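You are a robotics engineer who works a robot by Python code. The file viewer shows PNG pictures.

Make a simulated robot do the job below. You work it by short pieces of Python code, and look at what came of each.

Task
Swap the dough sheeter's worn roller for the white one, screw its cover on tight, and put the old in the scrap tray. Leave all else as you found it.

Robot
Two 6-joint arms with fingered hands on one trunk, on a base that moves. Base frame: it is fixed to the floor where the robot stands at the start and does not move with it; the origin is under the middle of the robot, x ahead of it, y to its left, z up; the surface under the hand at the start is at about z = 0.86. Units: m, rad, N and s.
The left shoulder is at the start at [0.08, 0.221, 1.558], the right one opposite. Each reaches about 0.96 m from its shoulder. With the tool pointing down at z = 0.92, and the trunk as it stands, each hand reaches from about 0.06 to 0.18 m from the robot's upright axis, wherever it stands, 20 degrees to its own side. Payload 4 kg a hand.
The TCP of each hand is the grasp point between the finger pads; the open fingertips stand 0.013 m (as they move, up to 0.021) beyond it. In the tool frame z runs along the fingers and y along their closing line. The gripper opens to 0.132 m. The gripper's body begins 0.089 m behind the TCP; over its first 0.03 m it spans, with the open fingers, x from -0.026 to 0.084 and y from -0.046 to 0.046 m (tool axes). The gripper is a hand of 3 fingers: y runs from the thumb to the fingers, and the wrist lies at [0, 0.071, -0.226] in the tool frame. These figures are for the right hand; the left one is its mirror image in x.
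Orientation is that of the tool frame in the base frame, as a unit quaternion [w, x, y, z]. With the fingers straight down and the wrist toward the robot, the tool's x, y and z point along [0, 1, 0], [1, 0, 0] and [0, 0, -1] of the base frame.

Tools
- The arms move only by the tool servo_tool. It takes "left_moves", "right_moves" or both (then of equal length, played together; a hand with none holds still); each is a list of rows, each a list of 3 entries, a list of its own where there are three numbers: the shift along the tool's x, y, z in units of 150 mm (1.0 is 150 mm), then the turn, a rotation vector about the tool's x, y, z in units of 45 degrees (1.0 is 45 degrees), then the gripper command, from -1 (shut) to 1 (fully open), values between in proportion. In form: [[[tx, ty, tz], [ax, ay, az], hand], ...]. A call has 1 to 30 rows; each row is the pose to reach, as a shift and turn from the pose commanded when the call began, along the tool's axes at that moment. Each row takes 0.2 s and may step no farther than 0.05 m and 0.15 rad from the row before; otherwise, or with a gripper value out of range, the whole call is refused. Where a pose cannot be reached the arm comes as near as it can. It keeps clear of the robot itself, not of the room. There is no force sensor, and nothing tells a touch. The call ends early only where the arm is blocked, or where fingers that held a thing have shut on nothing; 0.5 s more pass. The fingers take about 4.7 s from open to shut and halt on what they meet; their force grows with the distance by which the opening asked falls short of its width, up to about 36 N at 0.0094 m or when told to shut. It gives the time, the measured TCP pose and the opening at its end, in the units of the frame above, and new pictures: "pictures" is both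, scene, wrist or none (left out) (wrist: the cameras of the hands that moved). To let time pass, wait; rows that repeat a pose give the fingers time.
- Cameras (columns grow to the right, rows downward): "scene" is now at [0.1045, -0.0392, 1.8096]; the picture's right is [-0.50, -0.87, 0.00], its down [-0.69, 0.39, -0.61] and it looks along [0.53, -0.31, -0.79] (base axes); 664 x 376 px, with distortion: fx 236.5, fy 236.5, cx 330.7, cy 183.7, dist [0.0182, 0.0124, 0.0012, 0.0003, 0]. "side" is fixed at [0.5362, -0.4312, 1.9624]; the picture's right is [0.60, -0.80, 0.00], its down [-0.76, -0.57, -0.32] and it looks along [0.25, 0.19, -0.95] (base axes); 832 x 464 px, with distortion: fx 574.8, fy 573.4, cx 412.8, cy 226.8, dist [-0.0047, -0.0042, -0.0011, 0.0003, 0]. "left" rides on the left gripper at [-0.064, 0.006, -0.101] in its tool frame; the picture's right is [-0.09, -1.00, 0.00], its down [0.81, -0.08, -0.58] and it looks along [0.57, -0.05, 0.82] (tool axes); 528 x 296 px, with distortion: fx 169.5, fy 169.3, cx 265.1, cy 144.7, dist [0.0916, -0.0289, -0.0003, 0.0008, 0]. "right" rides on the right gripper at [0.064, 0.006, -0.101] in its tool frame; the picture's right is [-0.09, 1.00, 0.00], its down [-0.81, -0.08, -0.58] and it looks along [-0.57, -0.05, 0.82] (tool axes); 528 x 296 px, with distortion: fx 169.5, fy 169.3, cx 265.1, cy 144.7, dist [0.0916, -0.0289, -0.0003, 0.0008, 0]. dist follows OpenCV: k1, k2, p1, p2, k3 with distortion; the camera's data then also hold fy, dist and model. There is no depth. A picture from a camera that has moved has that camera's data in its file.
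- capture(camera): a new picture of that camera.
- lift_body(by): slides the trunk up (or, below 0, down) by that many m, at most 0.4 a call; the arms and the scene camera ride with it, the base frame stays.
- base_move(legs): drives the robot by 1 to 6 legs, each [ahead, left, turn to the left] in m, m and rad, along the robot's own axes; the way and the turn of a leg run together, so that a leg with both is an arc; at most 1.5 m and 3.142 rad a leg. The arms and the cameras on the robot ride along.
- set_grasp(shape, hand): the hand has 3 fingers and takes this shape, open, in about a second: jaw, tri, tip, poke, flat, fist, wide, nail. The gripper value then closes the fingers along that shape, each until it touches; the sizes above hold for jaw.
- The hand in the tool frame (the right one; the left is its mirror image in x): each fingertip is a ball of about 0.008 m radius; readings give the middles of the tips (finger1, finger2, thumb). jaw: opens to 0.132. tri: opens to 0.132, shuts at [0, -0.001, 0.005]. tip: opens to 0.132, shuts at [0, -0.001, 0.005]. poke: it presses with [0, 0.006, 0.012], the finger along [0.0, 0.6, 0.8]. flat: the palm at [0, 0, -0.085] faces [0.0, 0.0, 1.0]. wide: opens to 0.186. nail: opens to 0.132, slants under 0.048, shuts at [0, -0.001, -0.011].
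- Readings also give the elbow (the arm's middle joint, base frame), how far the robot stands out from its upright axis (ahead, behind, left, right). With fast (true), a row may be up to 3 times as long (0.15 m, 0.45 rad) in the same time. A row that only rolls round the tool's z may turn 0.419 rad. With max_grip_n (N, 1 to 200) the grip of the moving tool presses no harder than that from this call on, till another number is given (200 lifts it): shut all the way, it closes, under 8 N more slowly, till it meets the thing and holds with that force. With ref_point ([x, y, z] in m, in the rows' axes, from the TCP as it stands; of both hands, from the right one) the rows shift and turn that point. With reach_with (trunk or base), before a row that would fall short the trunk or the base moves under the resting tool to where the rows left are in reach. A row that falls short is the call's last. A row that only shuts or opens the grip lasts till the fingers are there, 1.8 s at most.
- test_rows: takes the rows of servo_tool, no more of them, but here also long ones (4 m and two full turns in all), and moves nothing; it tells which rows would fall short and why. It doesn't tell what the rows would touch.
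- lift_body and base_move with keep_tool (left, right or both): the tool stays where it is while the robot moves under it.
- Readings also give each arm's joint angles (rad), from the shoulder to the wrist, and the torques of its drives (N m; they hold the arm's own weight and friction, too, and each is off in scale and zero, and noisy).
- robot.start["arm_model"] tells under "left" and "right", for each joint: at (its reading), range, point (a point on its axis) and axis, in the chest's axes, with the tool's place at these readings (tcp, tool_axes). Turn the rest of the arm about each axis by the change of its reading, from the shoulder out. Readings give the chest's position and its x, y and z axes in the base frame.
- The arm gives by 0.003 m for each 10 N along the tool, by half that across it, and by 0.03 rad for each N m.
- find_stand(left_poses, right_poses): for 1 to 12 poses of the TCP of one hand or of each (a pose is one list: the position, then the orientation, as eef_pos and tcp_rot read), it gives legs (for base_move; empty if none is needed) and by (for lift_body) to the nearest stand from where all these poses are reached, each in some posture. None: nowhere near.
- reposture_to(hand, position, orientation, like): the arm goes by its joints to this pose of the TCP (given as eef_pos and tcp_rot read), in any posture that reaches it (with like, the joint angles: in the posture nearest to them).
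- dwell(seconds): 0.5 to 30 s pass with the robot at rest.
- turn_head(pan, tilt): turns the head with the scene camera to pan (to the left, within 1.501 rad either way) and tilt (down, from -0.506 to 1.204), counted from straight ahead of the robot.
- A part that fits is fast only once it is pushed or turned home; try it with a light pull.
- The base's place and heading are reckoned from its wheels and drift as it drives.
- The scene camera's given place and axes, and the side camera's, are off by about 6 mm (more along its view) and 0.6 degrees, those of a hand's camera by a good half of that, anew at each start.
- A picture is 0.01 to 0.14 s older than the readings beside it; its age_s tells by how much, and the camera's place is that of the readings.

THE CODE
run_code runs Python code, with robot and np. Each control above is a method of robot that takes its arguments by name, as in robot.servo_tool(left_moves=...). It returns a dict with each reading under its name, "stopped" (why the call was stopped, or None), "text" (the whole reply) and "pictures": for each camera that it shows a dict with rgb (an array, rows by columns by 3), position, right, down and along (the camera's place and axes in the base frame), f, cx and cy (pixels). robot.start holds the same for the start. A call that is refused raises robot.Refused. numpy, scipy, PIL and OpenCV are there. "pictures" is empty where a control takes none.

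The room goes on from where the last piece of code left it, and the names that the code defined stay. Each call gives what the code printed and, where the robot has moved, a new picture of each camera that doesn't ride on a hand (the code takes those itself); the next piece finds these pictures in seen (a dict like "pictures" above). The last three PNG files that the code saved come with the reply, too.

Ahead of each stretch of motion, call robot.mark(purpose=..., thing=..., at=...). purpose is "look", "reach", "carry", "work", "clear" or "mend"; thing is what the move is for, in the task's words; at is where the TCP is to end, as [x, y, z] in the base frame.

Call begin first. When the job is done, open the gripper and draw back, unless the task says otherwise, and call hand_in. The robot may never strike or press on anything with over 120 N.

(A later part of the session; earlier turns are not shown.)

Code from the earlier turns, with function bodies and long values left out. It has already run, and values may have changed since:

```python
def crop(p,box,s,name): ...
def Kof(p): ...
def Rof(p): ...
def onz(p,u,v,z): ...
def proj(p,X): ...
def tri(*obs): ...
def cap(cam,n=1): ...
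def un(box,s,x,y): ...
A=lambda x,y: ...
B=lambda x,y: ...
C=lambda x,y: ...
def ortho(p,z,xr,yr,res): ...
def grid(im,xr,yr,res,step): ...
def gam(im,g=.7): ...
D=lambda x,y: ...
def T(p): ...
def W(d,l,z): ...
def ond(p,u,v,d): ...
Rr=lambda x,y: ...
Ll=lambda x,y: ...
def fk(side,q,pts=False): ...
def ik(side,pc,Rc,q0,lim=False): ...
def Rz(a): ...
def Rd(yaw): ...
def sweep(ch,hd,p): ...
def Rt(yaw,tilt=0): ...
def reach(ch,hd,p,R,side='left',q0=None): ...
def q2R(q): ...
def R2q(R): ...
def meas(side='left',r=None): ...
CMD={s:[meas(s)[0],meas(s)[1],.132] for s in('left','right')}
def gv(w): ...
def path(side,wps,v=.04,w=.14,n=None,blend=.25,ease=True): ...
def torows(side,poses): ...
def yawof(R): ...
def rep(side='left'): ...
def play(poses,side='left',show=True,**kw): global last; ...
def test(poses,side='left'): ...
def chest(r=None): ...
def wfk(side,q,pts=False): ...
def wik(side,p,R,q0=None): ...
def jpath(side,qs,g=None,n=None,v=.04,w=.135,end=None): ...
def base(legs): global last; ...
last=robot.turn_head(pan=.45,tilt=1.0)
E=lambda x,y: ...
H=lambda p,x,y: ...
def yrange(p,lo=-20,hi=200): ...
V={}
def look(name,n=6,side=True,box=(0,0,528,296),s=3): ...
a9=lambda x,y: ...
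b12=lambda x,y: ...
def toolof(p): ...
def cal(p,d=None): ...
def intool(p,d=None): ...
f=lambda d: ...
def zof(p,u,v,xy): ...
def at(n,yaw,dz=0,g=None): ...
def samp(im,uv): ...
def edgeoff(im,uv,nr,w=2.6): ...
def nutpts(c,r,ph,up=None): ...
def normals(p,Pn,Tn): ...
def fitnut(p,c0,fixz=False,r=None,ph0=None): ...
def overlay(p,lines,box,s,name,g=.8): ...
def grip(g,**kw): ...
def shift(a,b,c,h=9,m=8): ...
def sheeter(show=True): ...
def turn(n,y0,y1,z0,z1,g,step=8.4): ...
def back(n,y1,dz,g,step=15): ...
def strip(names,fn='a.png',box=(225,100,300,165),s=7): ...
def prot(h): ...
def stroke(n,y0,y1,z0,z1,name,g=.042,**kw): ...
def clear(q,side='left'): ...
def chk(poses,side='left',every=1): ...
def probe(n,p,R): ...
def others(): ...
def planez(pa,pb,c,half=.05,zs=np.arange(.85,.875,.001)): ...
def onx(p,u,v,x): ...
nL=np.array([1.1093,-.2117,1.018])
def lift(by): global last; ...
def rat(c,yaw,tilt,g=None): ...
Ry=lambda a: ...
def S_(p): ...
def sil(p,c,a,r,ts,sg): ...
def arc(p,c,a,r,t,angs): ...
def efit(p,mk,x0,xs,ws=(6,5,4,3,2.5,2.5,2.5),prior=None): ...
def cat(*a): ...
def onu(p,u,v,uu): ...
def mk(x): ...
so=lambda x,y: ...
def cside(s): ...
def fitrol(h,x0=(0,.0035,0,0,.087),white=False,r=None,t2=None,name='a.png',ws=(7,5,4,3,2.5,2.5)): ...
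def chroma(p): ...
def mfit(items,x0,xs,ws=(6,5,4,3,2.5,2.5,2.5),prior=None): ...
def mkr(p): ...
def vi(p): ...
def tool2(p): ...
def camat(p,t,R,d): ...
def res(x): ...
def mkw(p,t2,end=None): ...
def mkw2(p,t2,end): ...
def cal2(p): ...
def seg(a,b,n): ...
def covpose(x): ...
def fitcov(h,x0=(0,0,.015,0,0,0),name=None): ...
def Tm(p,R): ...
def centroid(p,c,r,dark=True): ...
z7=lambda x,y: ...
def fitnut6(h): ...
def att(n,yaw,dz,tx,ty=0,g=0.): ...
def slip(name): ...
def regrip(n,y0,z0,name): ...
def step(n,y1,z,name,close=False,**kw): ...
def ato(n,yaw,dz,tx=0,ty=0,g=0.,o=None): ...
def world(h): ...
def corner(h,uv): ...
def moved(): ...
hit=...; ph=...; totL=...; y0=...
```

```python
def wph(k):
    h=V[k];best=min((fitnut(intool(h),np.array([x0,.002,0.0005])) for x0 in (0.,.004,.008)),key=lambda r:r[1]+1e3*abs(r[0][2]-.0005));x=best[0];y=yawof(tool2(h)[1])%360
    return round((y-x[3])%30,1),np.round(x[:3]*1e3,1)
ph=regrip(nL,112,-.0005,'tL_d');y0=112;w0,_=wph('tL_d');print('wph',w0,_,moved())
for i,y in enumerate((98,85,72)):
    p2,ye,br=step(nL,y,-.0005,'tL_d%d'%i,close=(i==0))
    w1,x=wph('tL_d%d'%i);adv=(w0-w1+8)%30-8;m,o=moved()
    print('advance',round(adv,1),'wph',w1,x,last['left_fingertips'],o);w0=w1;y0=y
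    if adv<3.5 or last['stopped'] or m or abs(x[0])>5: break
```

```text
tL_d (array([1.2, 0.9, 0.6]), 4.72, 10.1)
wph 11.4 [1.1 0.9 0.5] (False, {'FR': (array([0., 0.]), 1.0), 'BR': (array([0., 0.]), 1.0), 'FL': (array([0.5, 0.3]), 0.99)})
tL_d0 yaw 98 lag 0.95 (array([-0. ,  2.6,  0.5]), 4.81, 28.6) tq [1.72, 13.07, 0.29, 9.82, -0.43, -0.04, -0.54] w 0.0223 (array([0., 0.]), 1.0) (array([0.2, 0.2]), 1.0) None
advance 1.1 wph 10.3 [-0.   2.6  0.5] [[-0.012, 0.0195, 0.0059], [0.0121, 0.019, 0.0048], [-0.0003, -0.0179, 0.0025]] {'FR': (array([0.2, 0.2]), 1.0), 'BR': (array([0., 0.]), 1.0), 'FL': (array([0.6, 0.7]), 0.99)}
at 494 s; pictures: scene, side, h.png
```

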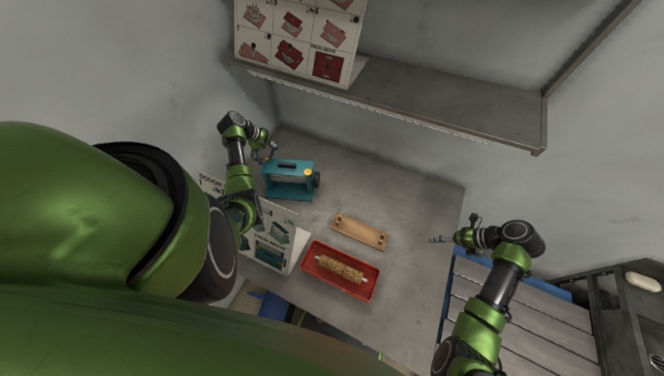

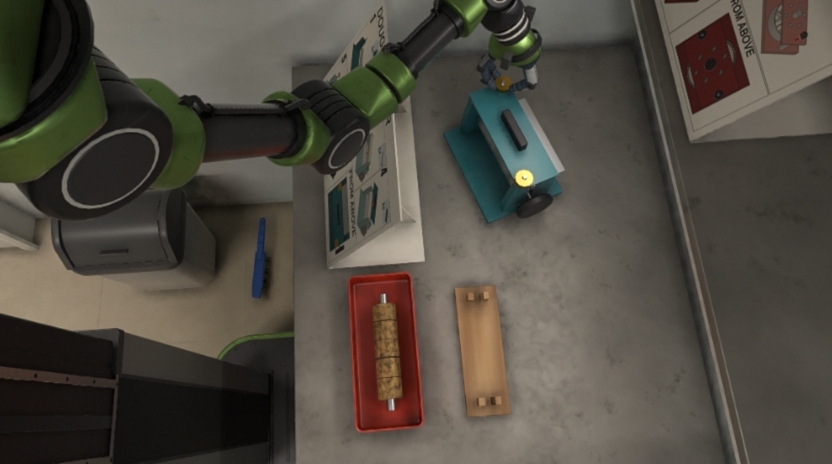

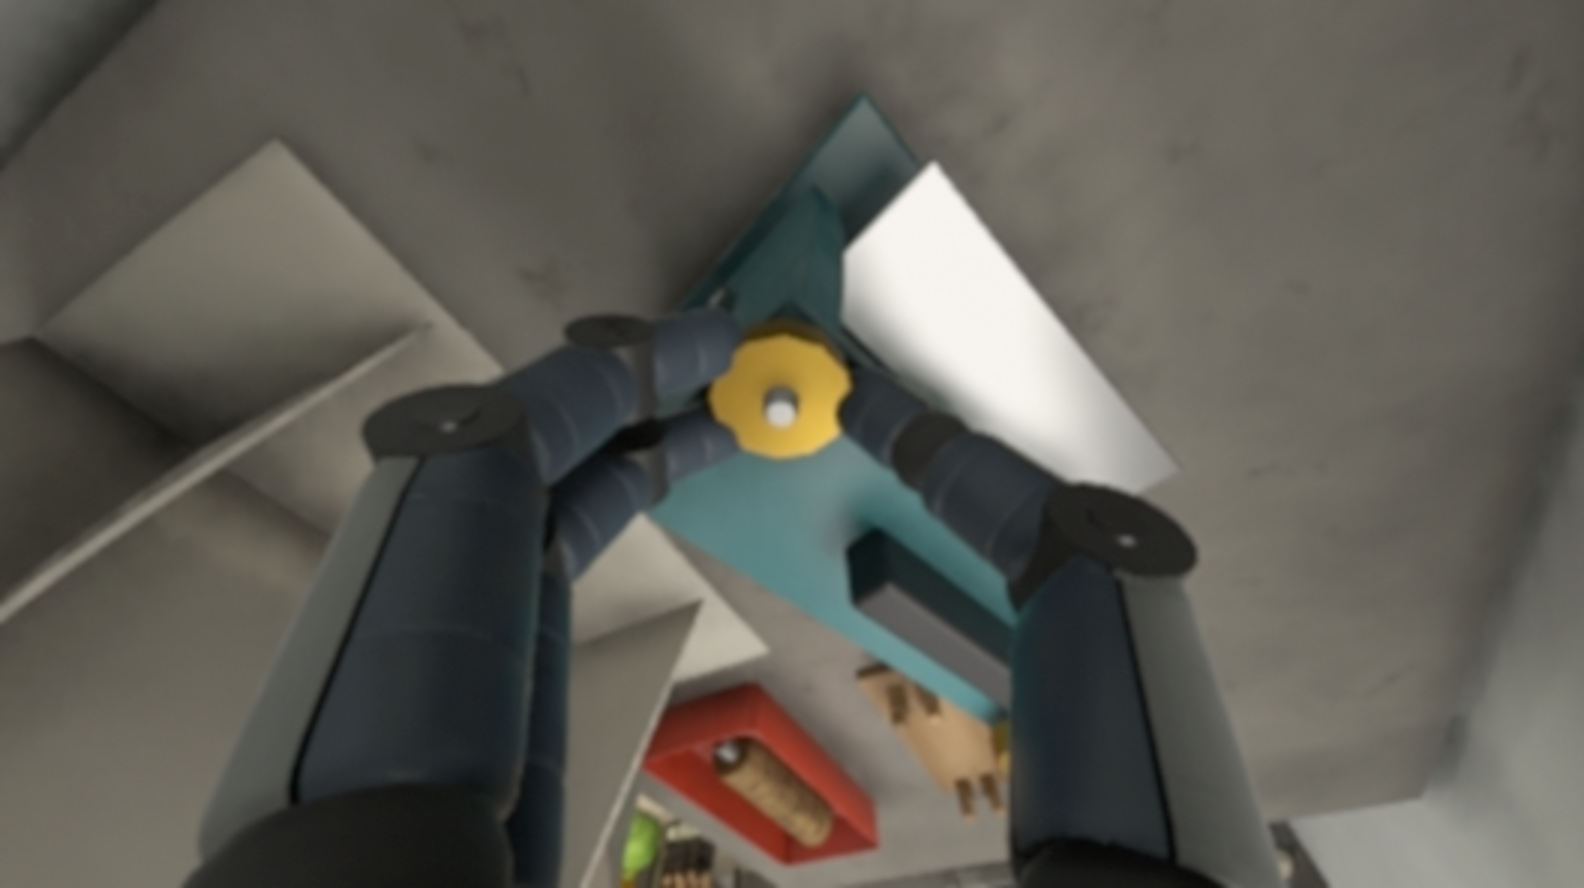

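```python
pe=W(.39,.34,1.15)
c0=list(CMD['left']);CMD['left']=list(at(nL,98,.024,.05))
ps=[at(nL,98,.008,.046),at(nL,98,.024,.05)]+path('left',[(W(.415,.67,1.10),Rd(98),.075),(pe,Rd(85),.132)],v=.04)
CMD['left']=c0
chk(ps,every=2);r=test([(c0[0],c0[1],.045)]+ps)
q=np.array(last['left_joint angles']);mn=1
for p_,R_,g_ in ps:
    q,e,mg=wik('left',p_,R_,q);mn=min(mn,min(clear(q,'left')))
if 'every row' in r['text'] and mn>.025:
    robot.mark(purpose='clear',thing='left cover nut',at=[float(x) for x in pe])
    grip(.045);h=look('fin0');print(prot(h),wph('fin0'))
    play(ps);h=look('fin1')
    sheeter();others()
    s=cap('side',6);crop(s,(320,50,620,450),3,'a.png')
    sc=cap('scene',8);sc['rgb']=gam(sc['rgb'],.7);crop(sc,(245,140,345,215),10,'b.png')
```

```text
0 tcp [0.428 0.691 1.026] q [ 0.74  0.53  1.14  0.67 -1.48  1.83] mg 0.53 clr [0.052 0.1   0.088] 
2 tcp [0.424 0.684 1.06 ] q [ 0.73  0.51  1.27  0.67 -1.57  1.91] mg 0.44 clr [0.061 0.095 0.093] 
4 tcp [0.412 0.634 1.105] q [ 0.67  0.43  1.54  0.67 -1.69  2.04] mg 0.31 clr [0.064 0.096 0.14 ] 
6 tcp [0.406 0.556 1.117] q [ 0.55  0.32  1.74  0.65 -1.73  2.15] mg 0.28 clr [0.061 0.092 0.213] 
8 tcp [0.4   0.477 1.129] q [ 0.41  0.24  1.89  0.63 -1.74  2.26] mg 0.27 clr [0.063 0.085 0.288] 
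10 tcp [0.394 0.399 1.141] q [ 0.24  0.19  2.    0.58 -1.74  2.37] mg 0.27 clr [0.067 0.078 0.363] 
12 tcp [0.39 0.34 1.15] q [ 0.11  0.18  2.05  0.54 -1.72  2.46] mg 0.28 clr [0.072 0.074 0.42 ] 
min clear card,shelf,wall [0.052 0.074 0.087]
every row is in reach
left fingertips at the last pose, as now bent (base frame): [[0.836, -0.398, 1.146], [0.812, -0.397, 1.146], [0.821, -0.434, 1.148]]
left t 495.1 stop None p [ 1.1106 -0.2116  1.0176] yaw 97.9 err mm [1.1 1.4 0.1] deg [-0.13  0.22 -0.09] w 0.0451 
   q [0.744, 0.522, 0.0, 1.136, 0.679, -1.48, 1.819] tq [-0.43, 13.01, 0.3, 8.72, 0.49, 0.01, -0.02] chest [0.3232, -0.1639, 1.5578]
(array([1.3, 0.4, 0.4]), 4.51, 26.5) (np.float64(11.4), array([1.3, 0.4, 0.4]))
left t 498.5 stop None p [ 0.8227 -0.4164  1.1511] yaw 85.0 err mm [0.8 0.6 1.1] deg [-0.11  0.   -0.04] w 0.1321 
   q [0.108, 0.168, 0.0, 2.072, 0.541, -1.735, 2.459] tq [0.06, 7.55, 0.02, 7.66, 0.38, 0.23, 0.0] chest [0.3216, -0.1644, 1.5586]
sheeter shift mm {'FR': (array([-5.8, -8.3]), 0.63), 'BR': (array([ -5.6, -17.7]), 0.54), 'FL': (array([4.8, 8.4]), 0.84)}
{'cardBR': (array([0., 0.]), 1.0), 'cardFR': (array([0.   , 0.125]), 0.89), 'tray': (array([0., 0.]), 1.0), 'board': (array([0.   , 0.125]), 0.99), 'white': (array([-8.  , -1.75]), 0.59)}
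at 498 s; pictures: scene, side, h.png, a.png, b.png
```

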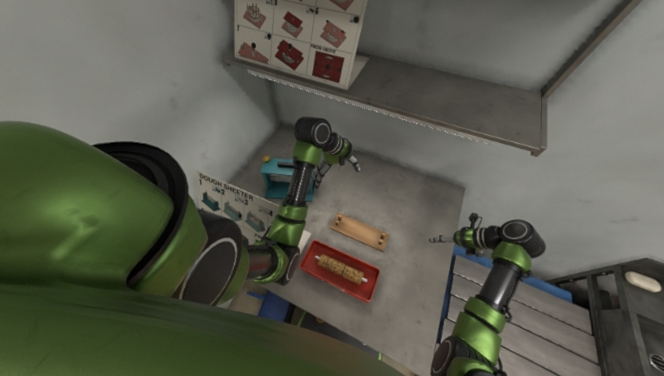

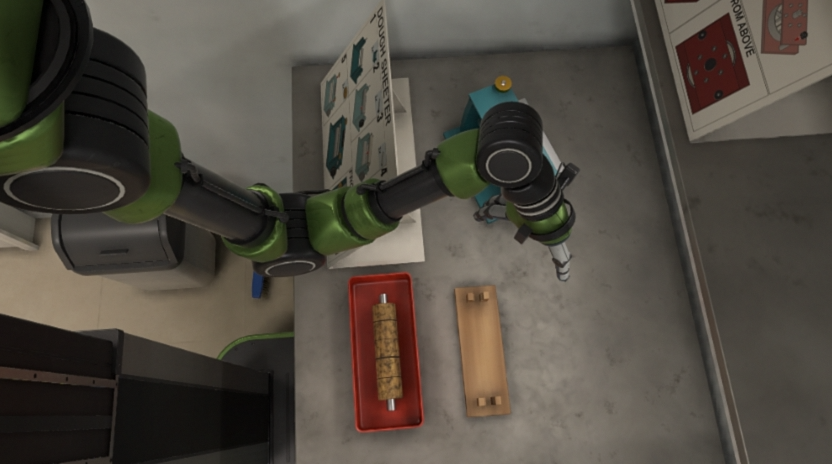

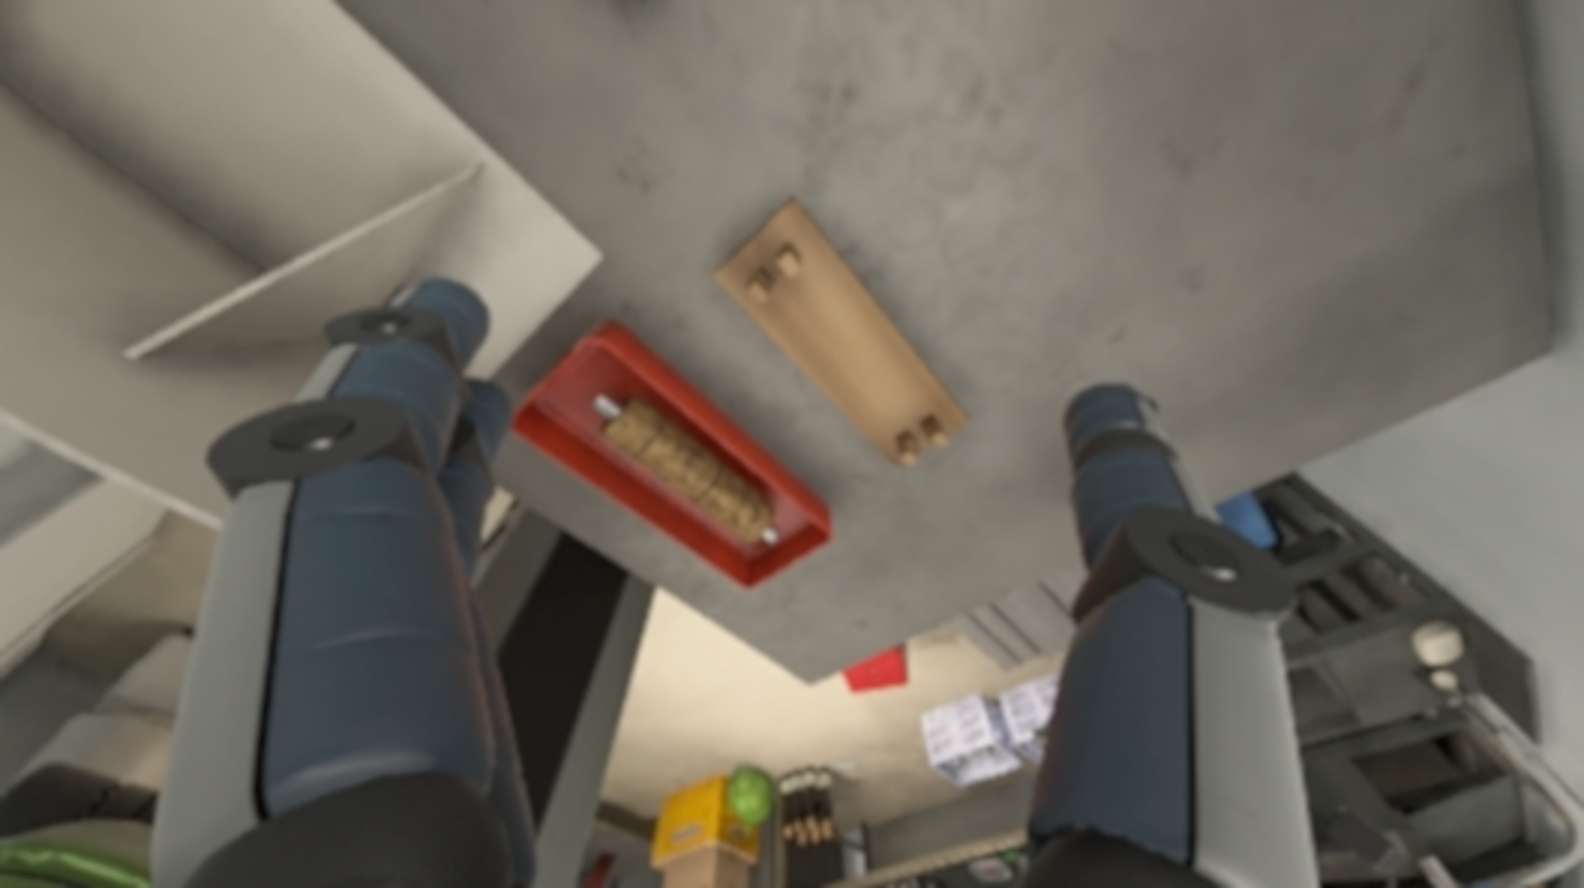

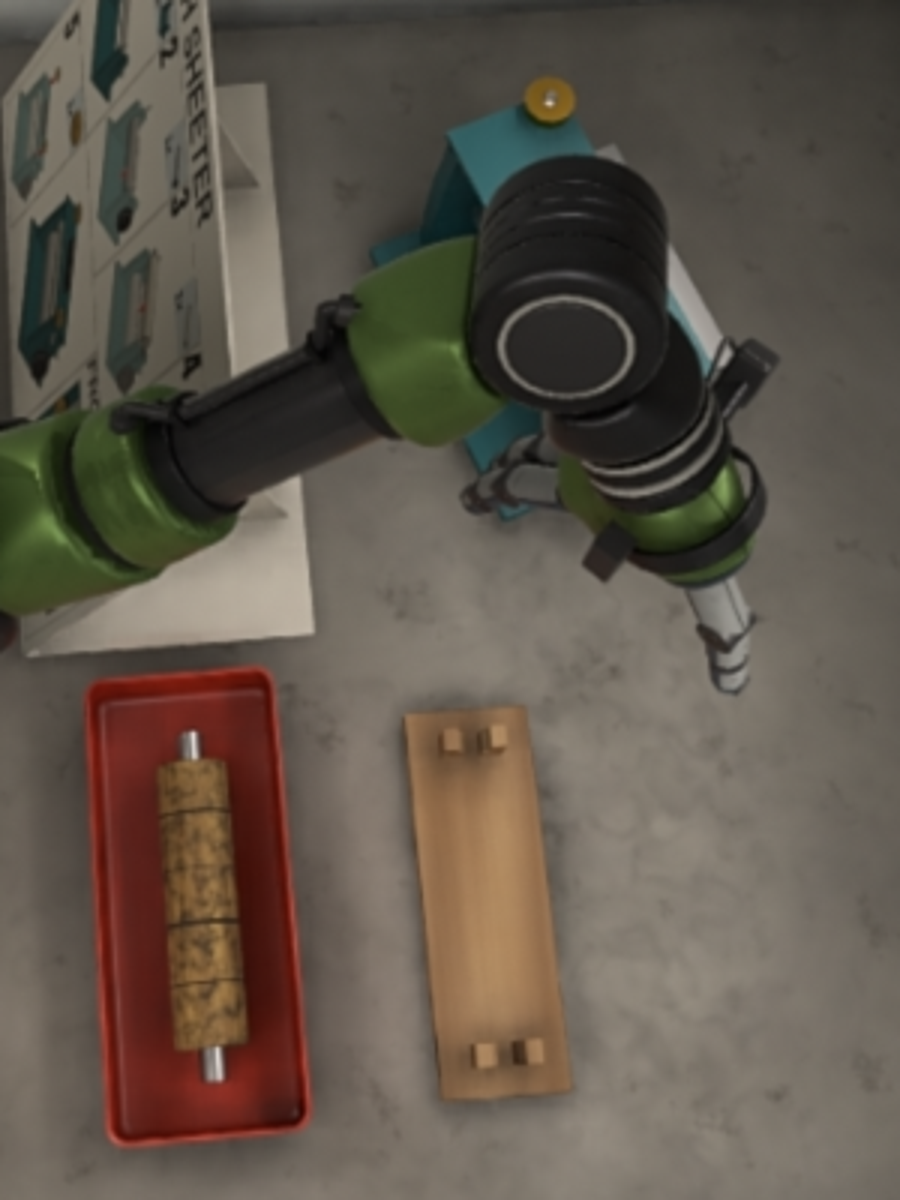

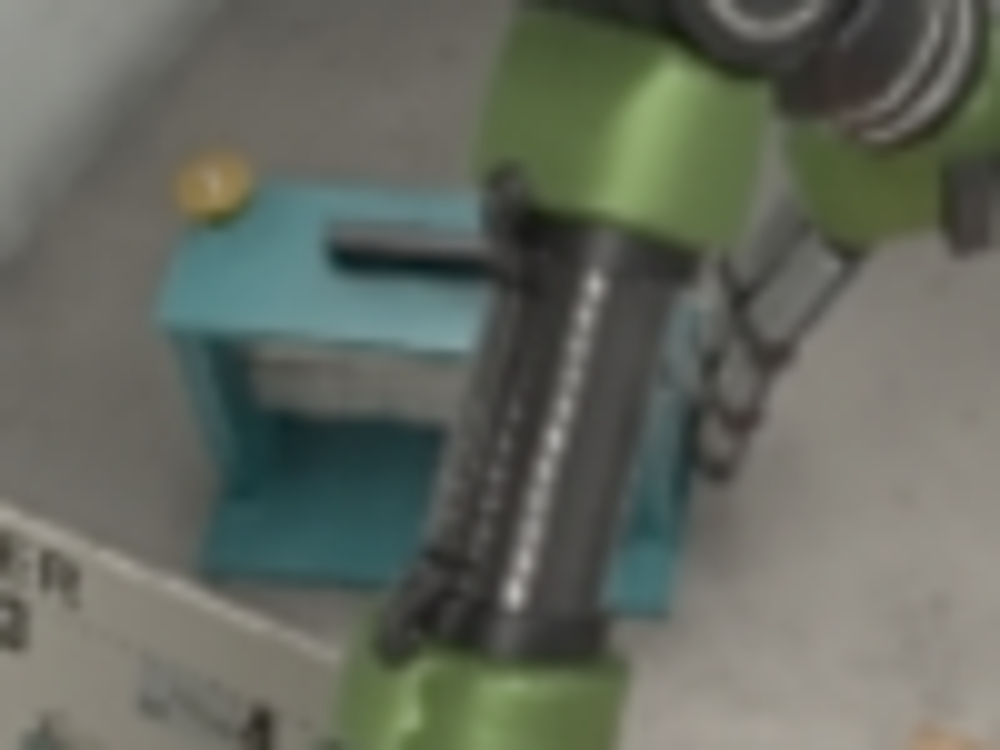

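Request:
hand_in()

```text
Handed in.
```

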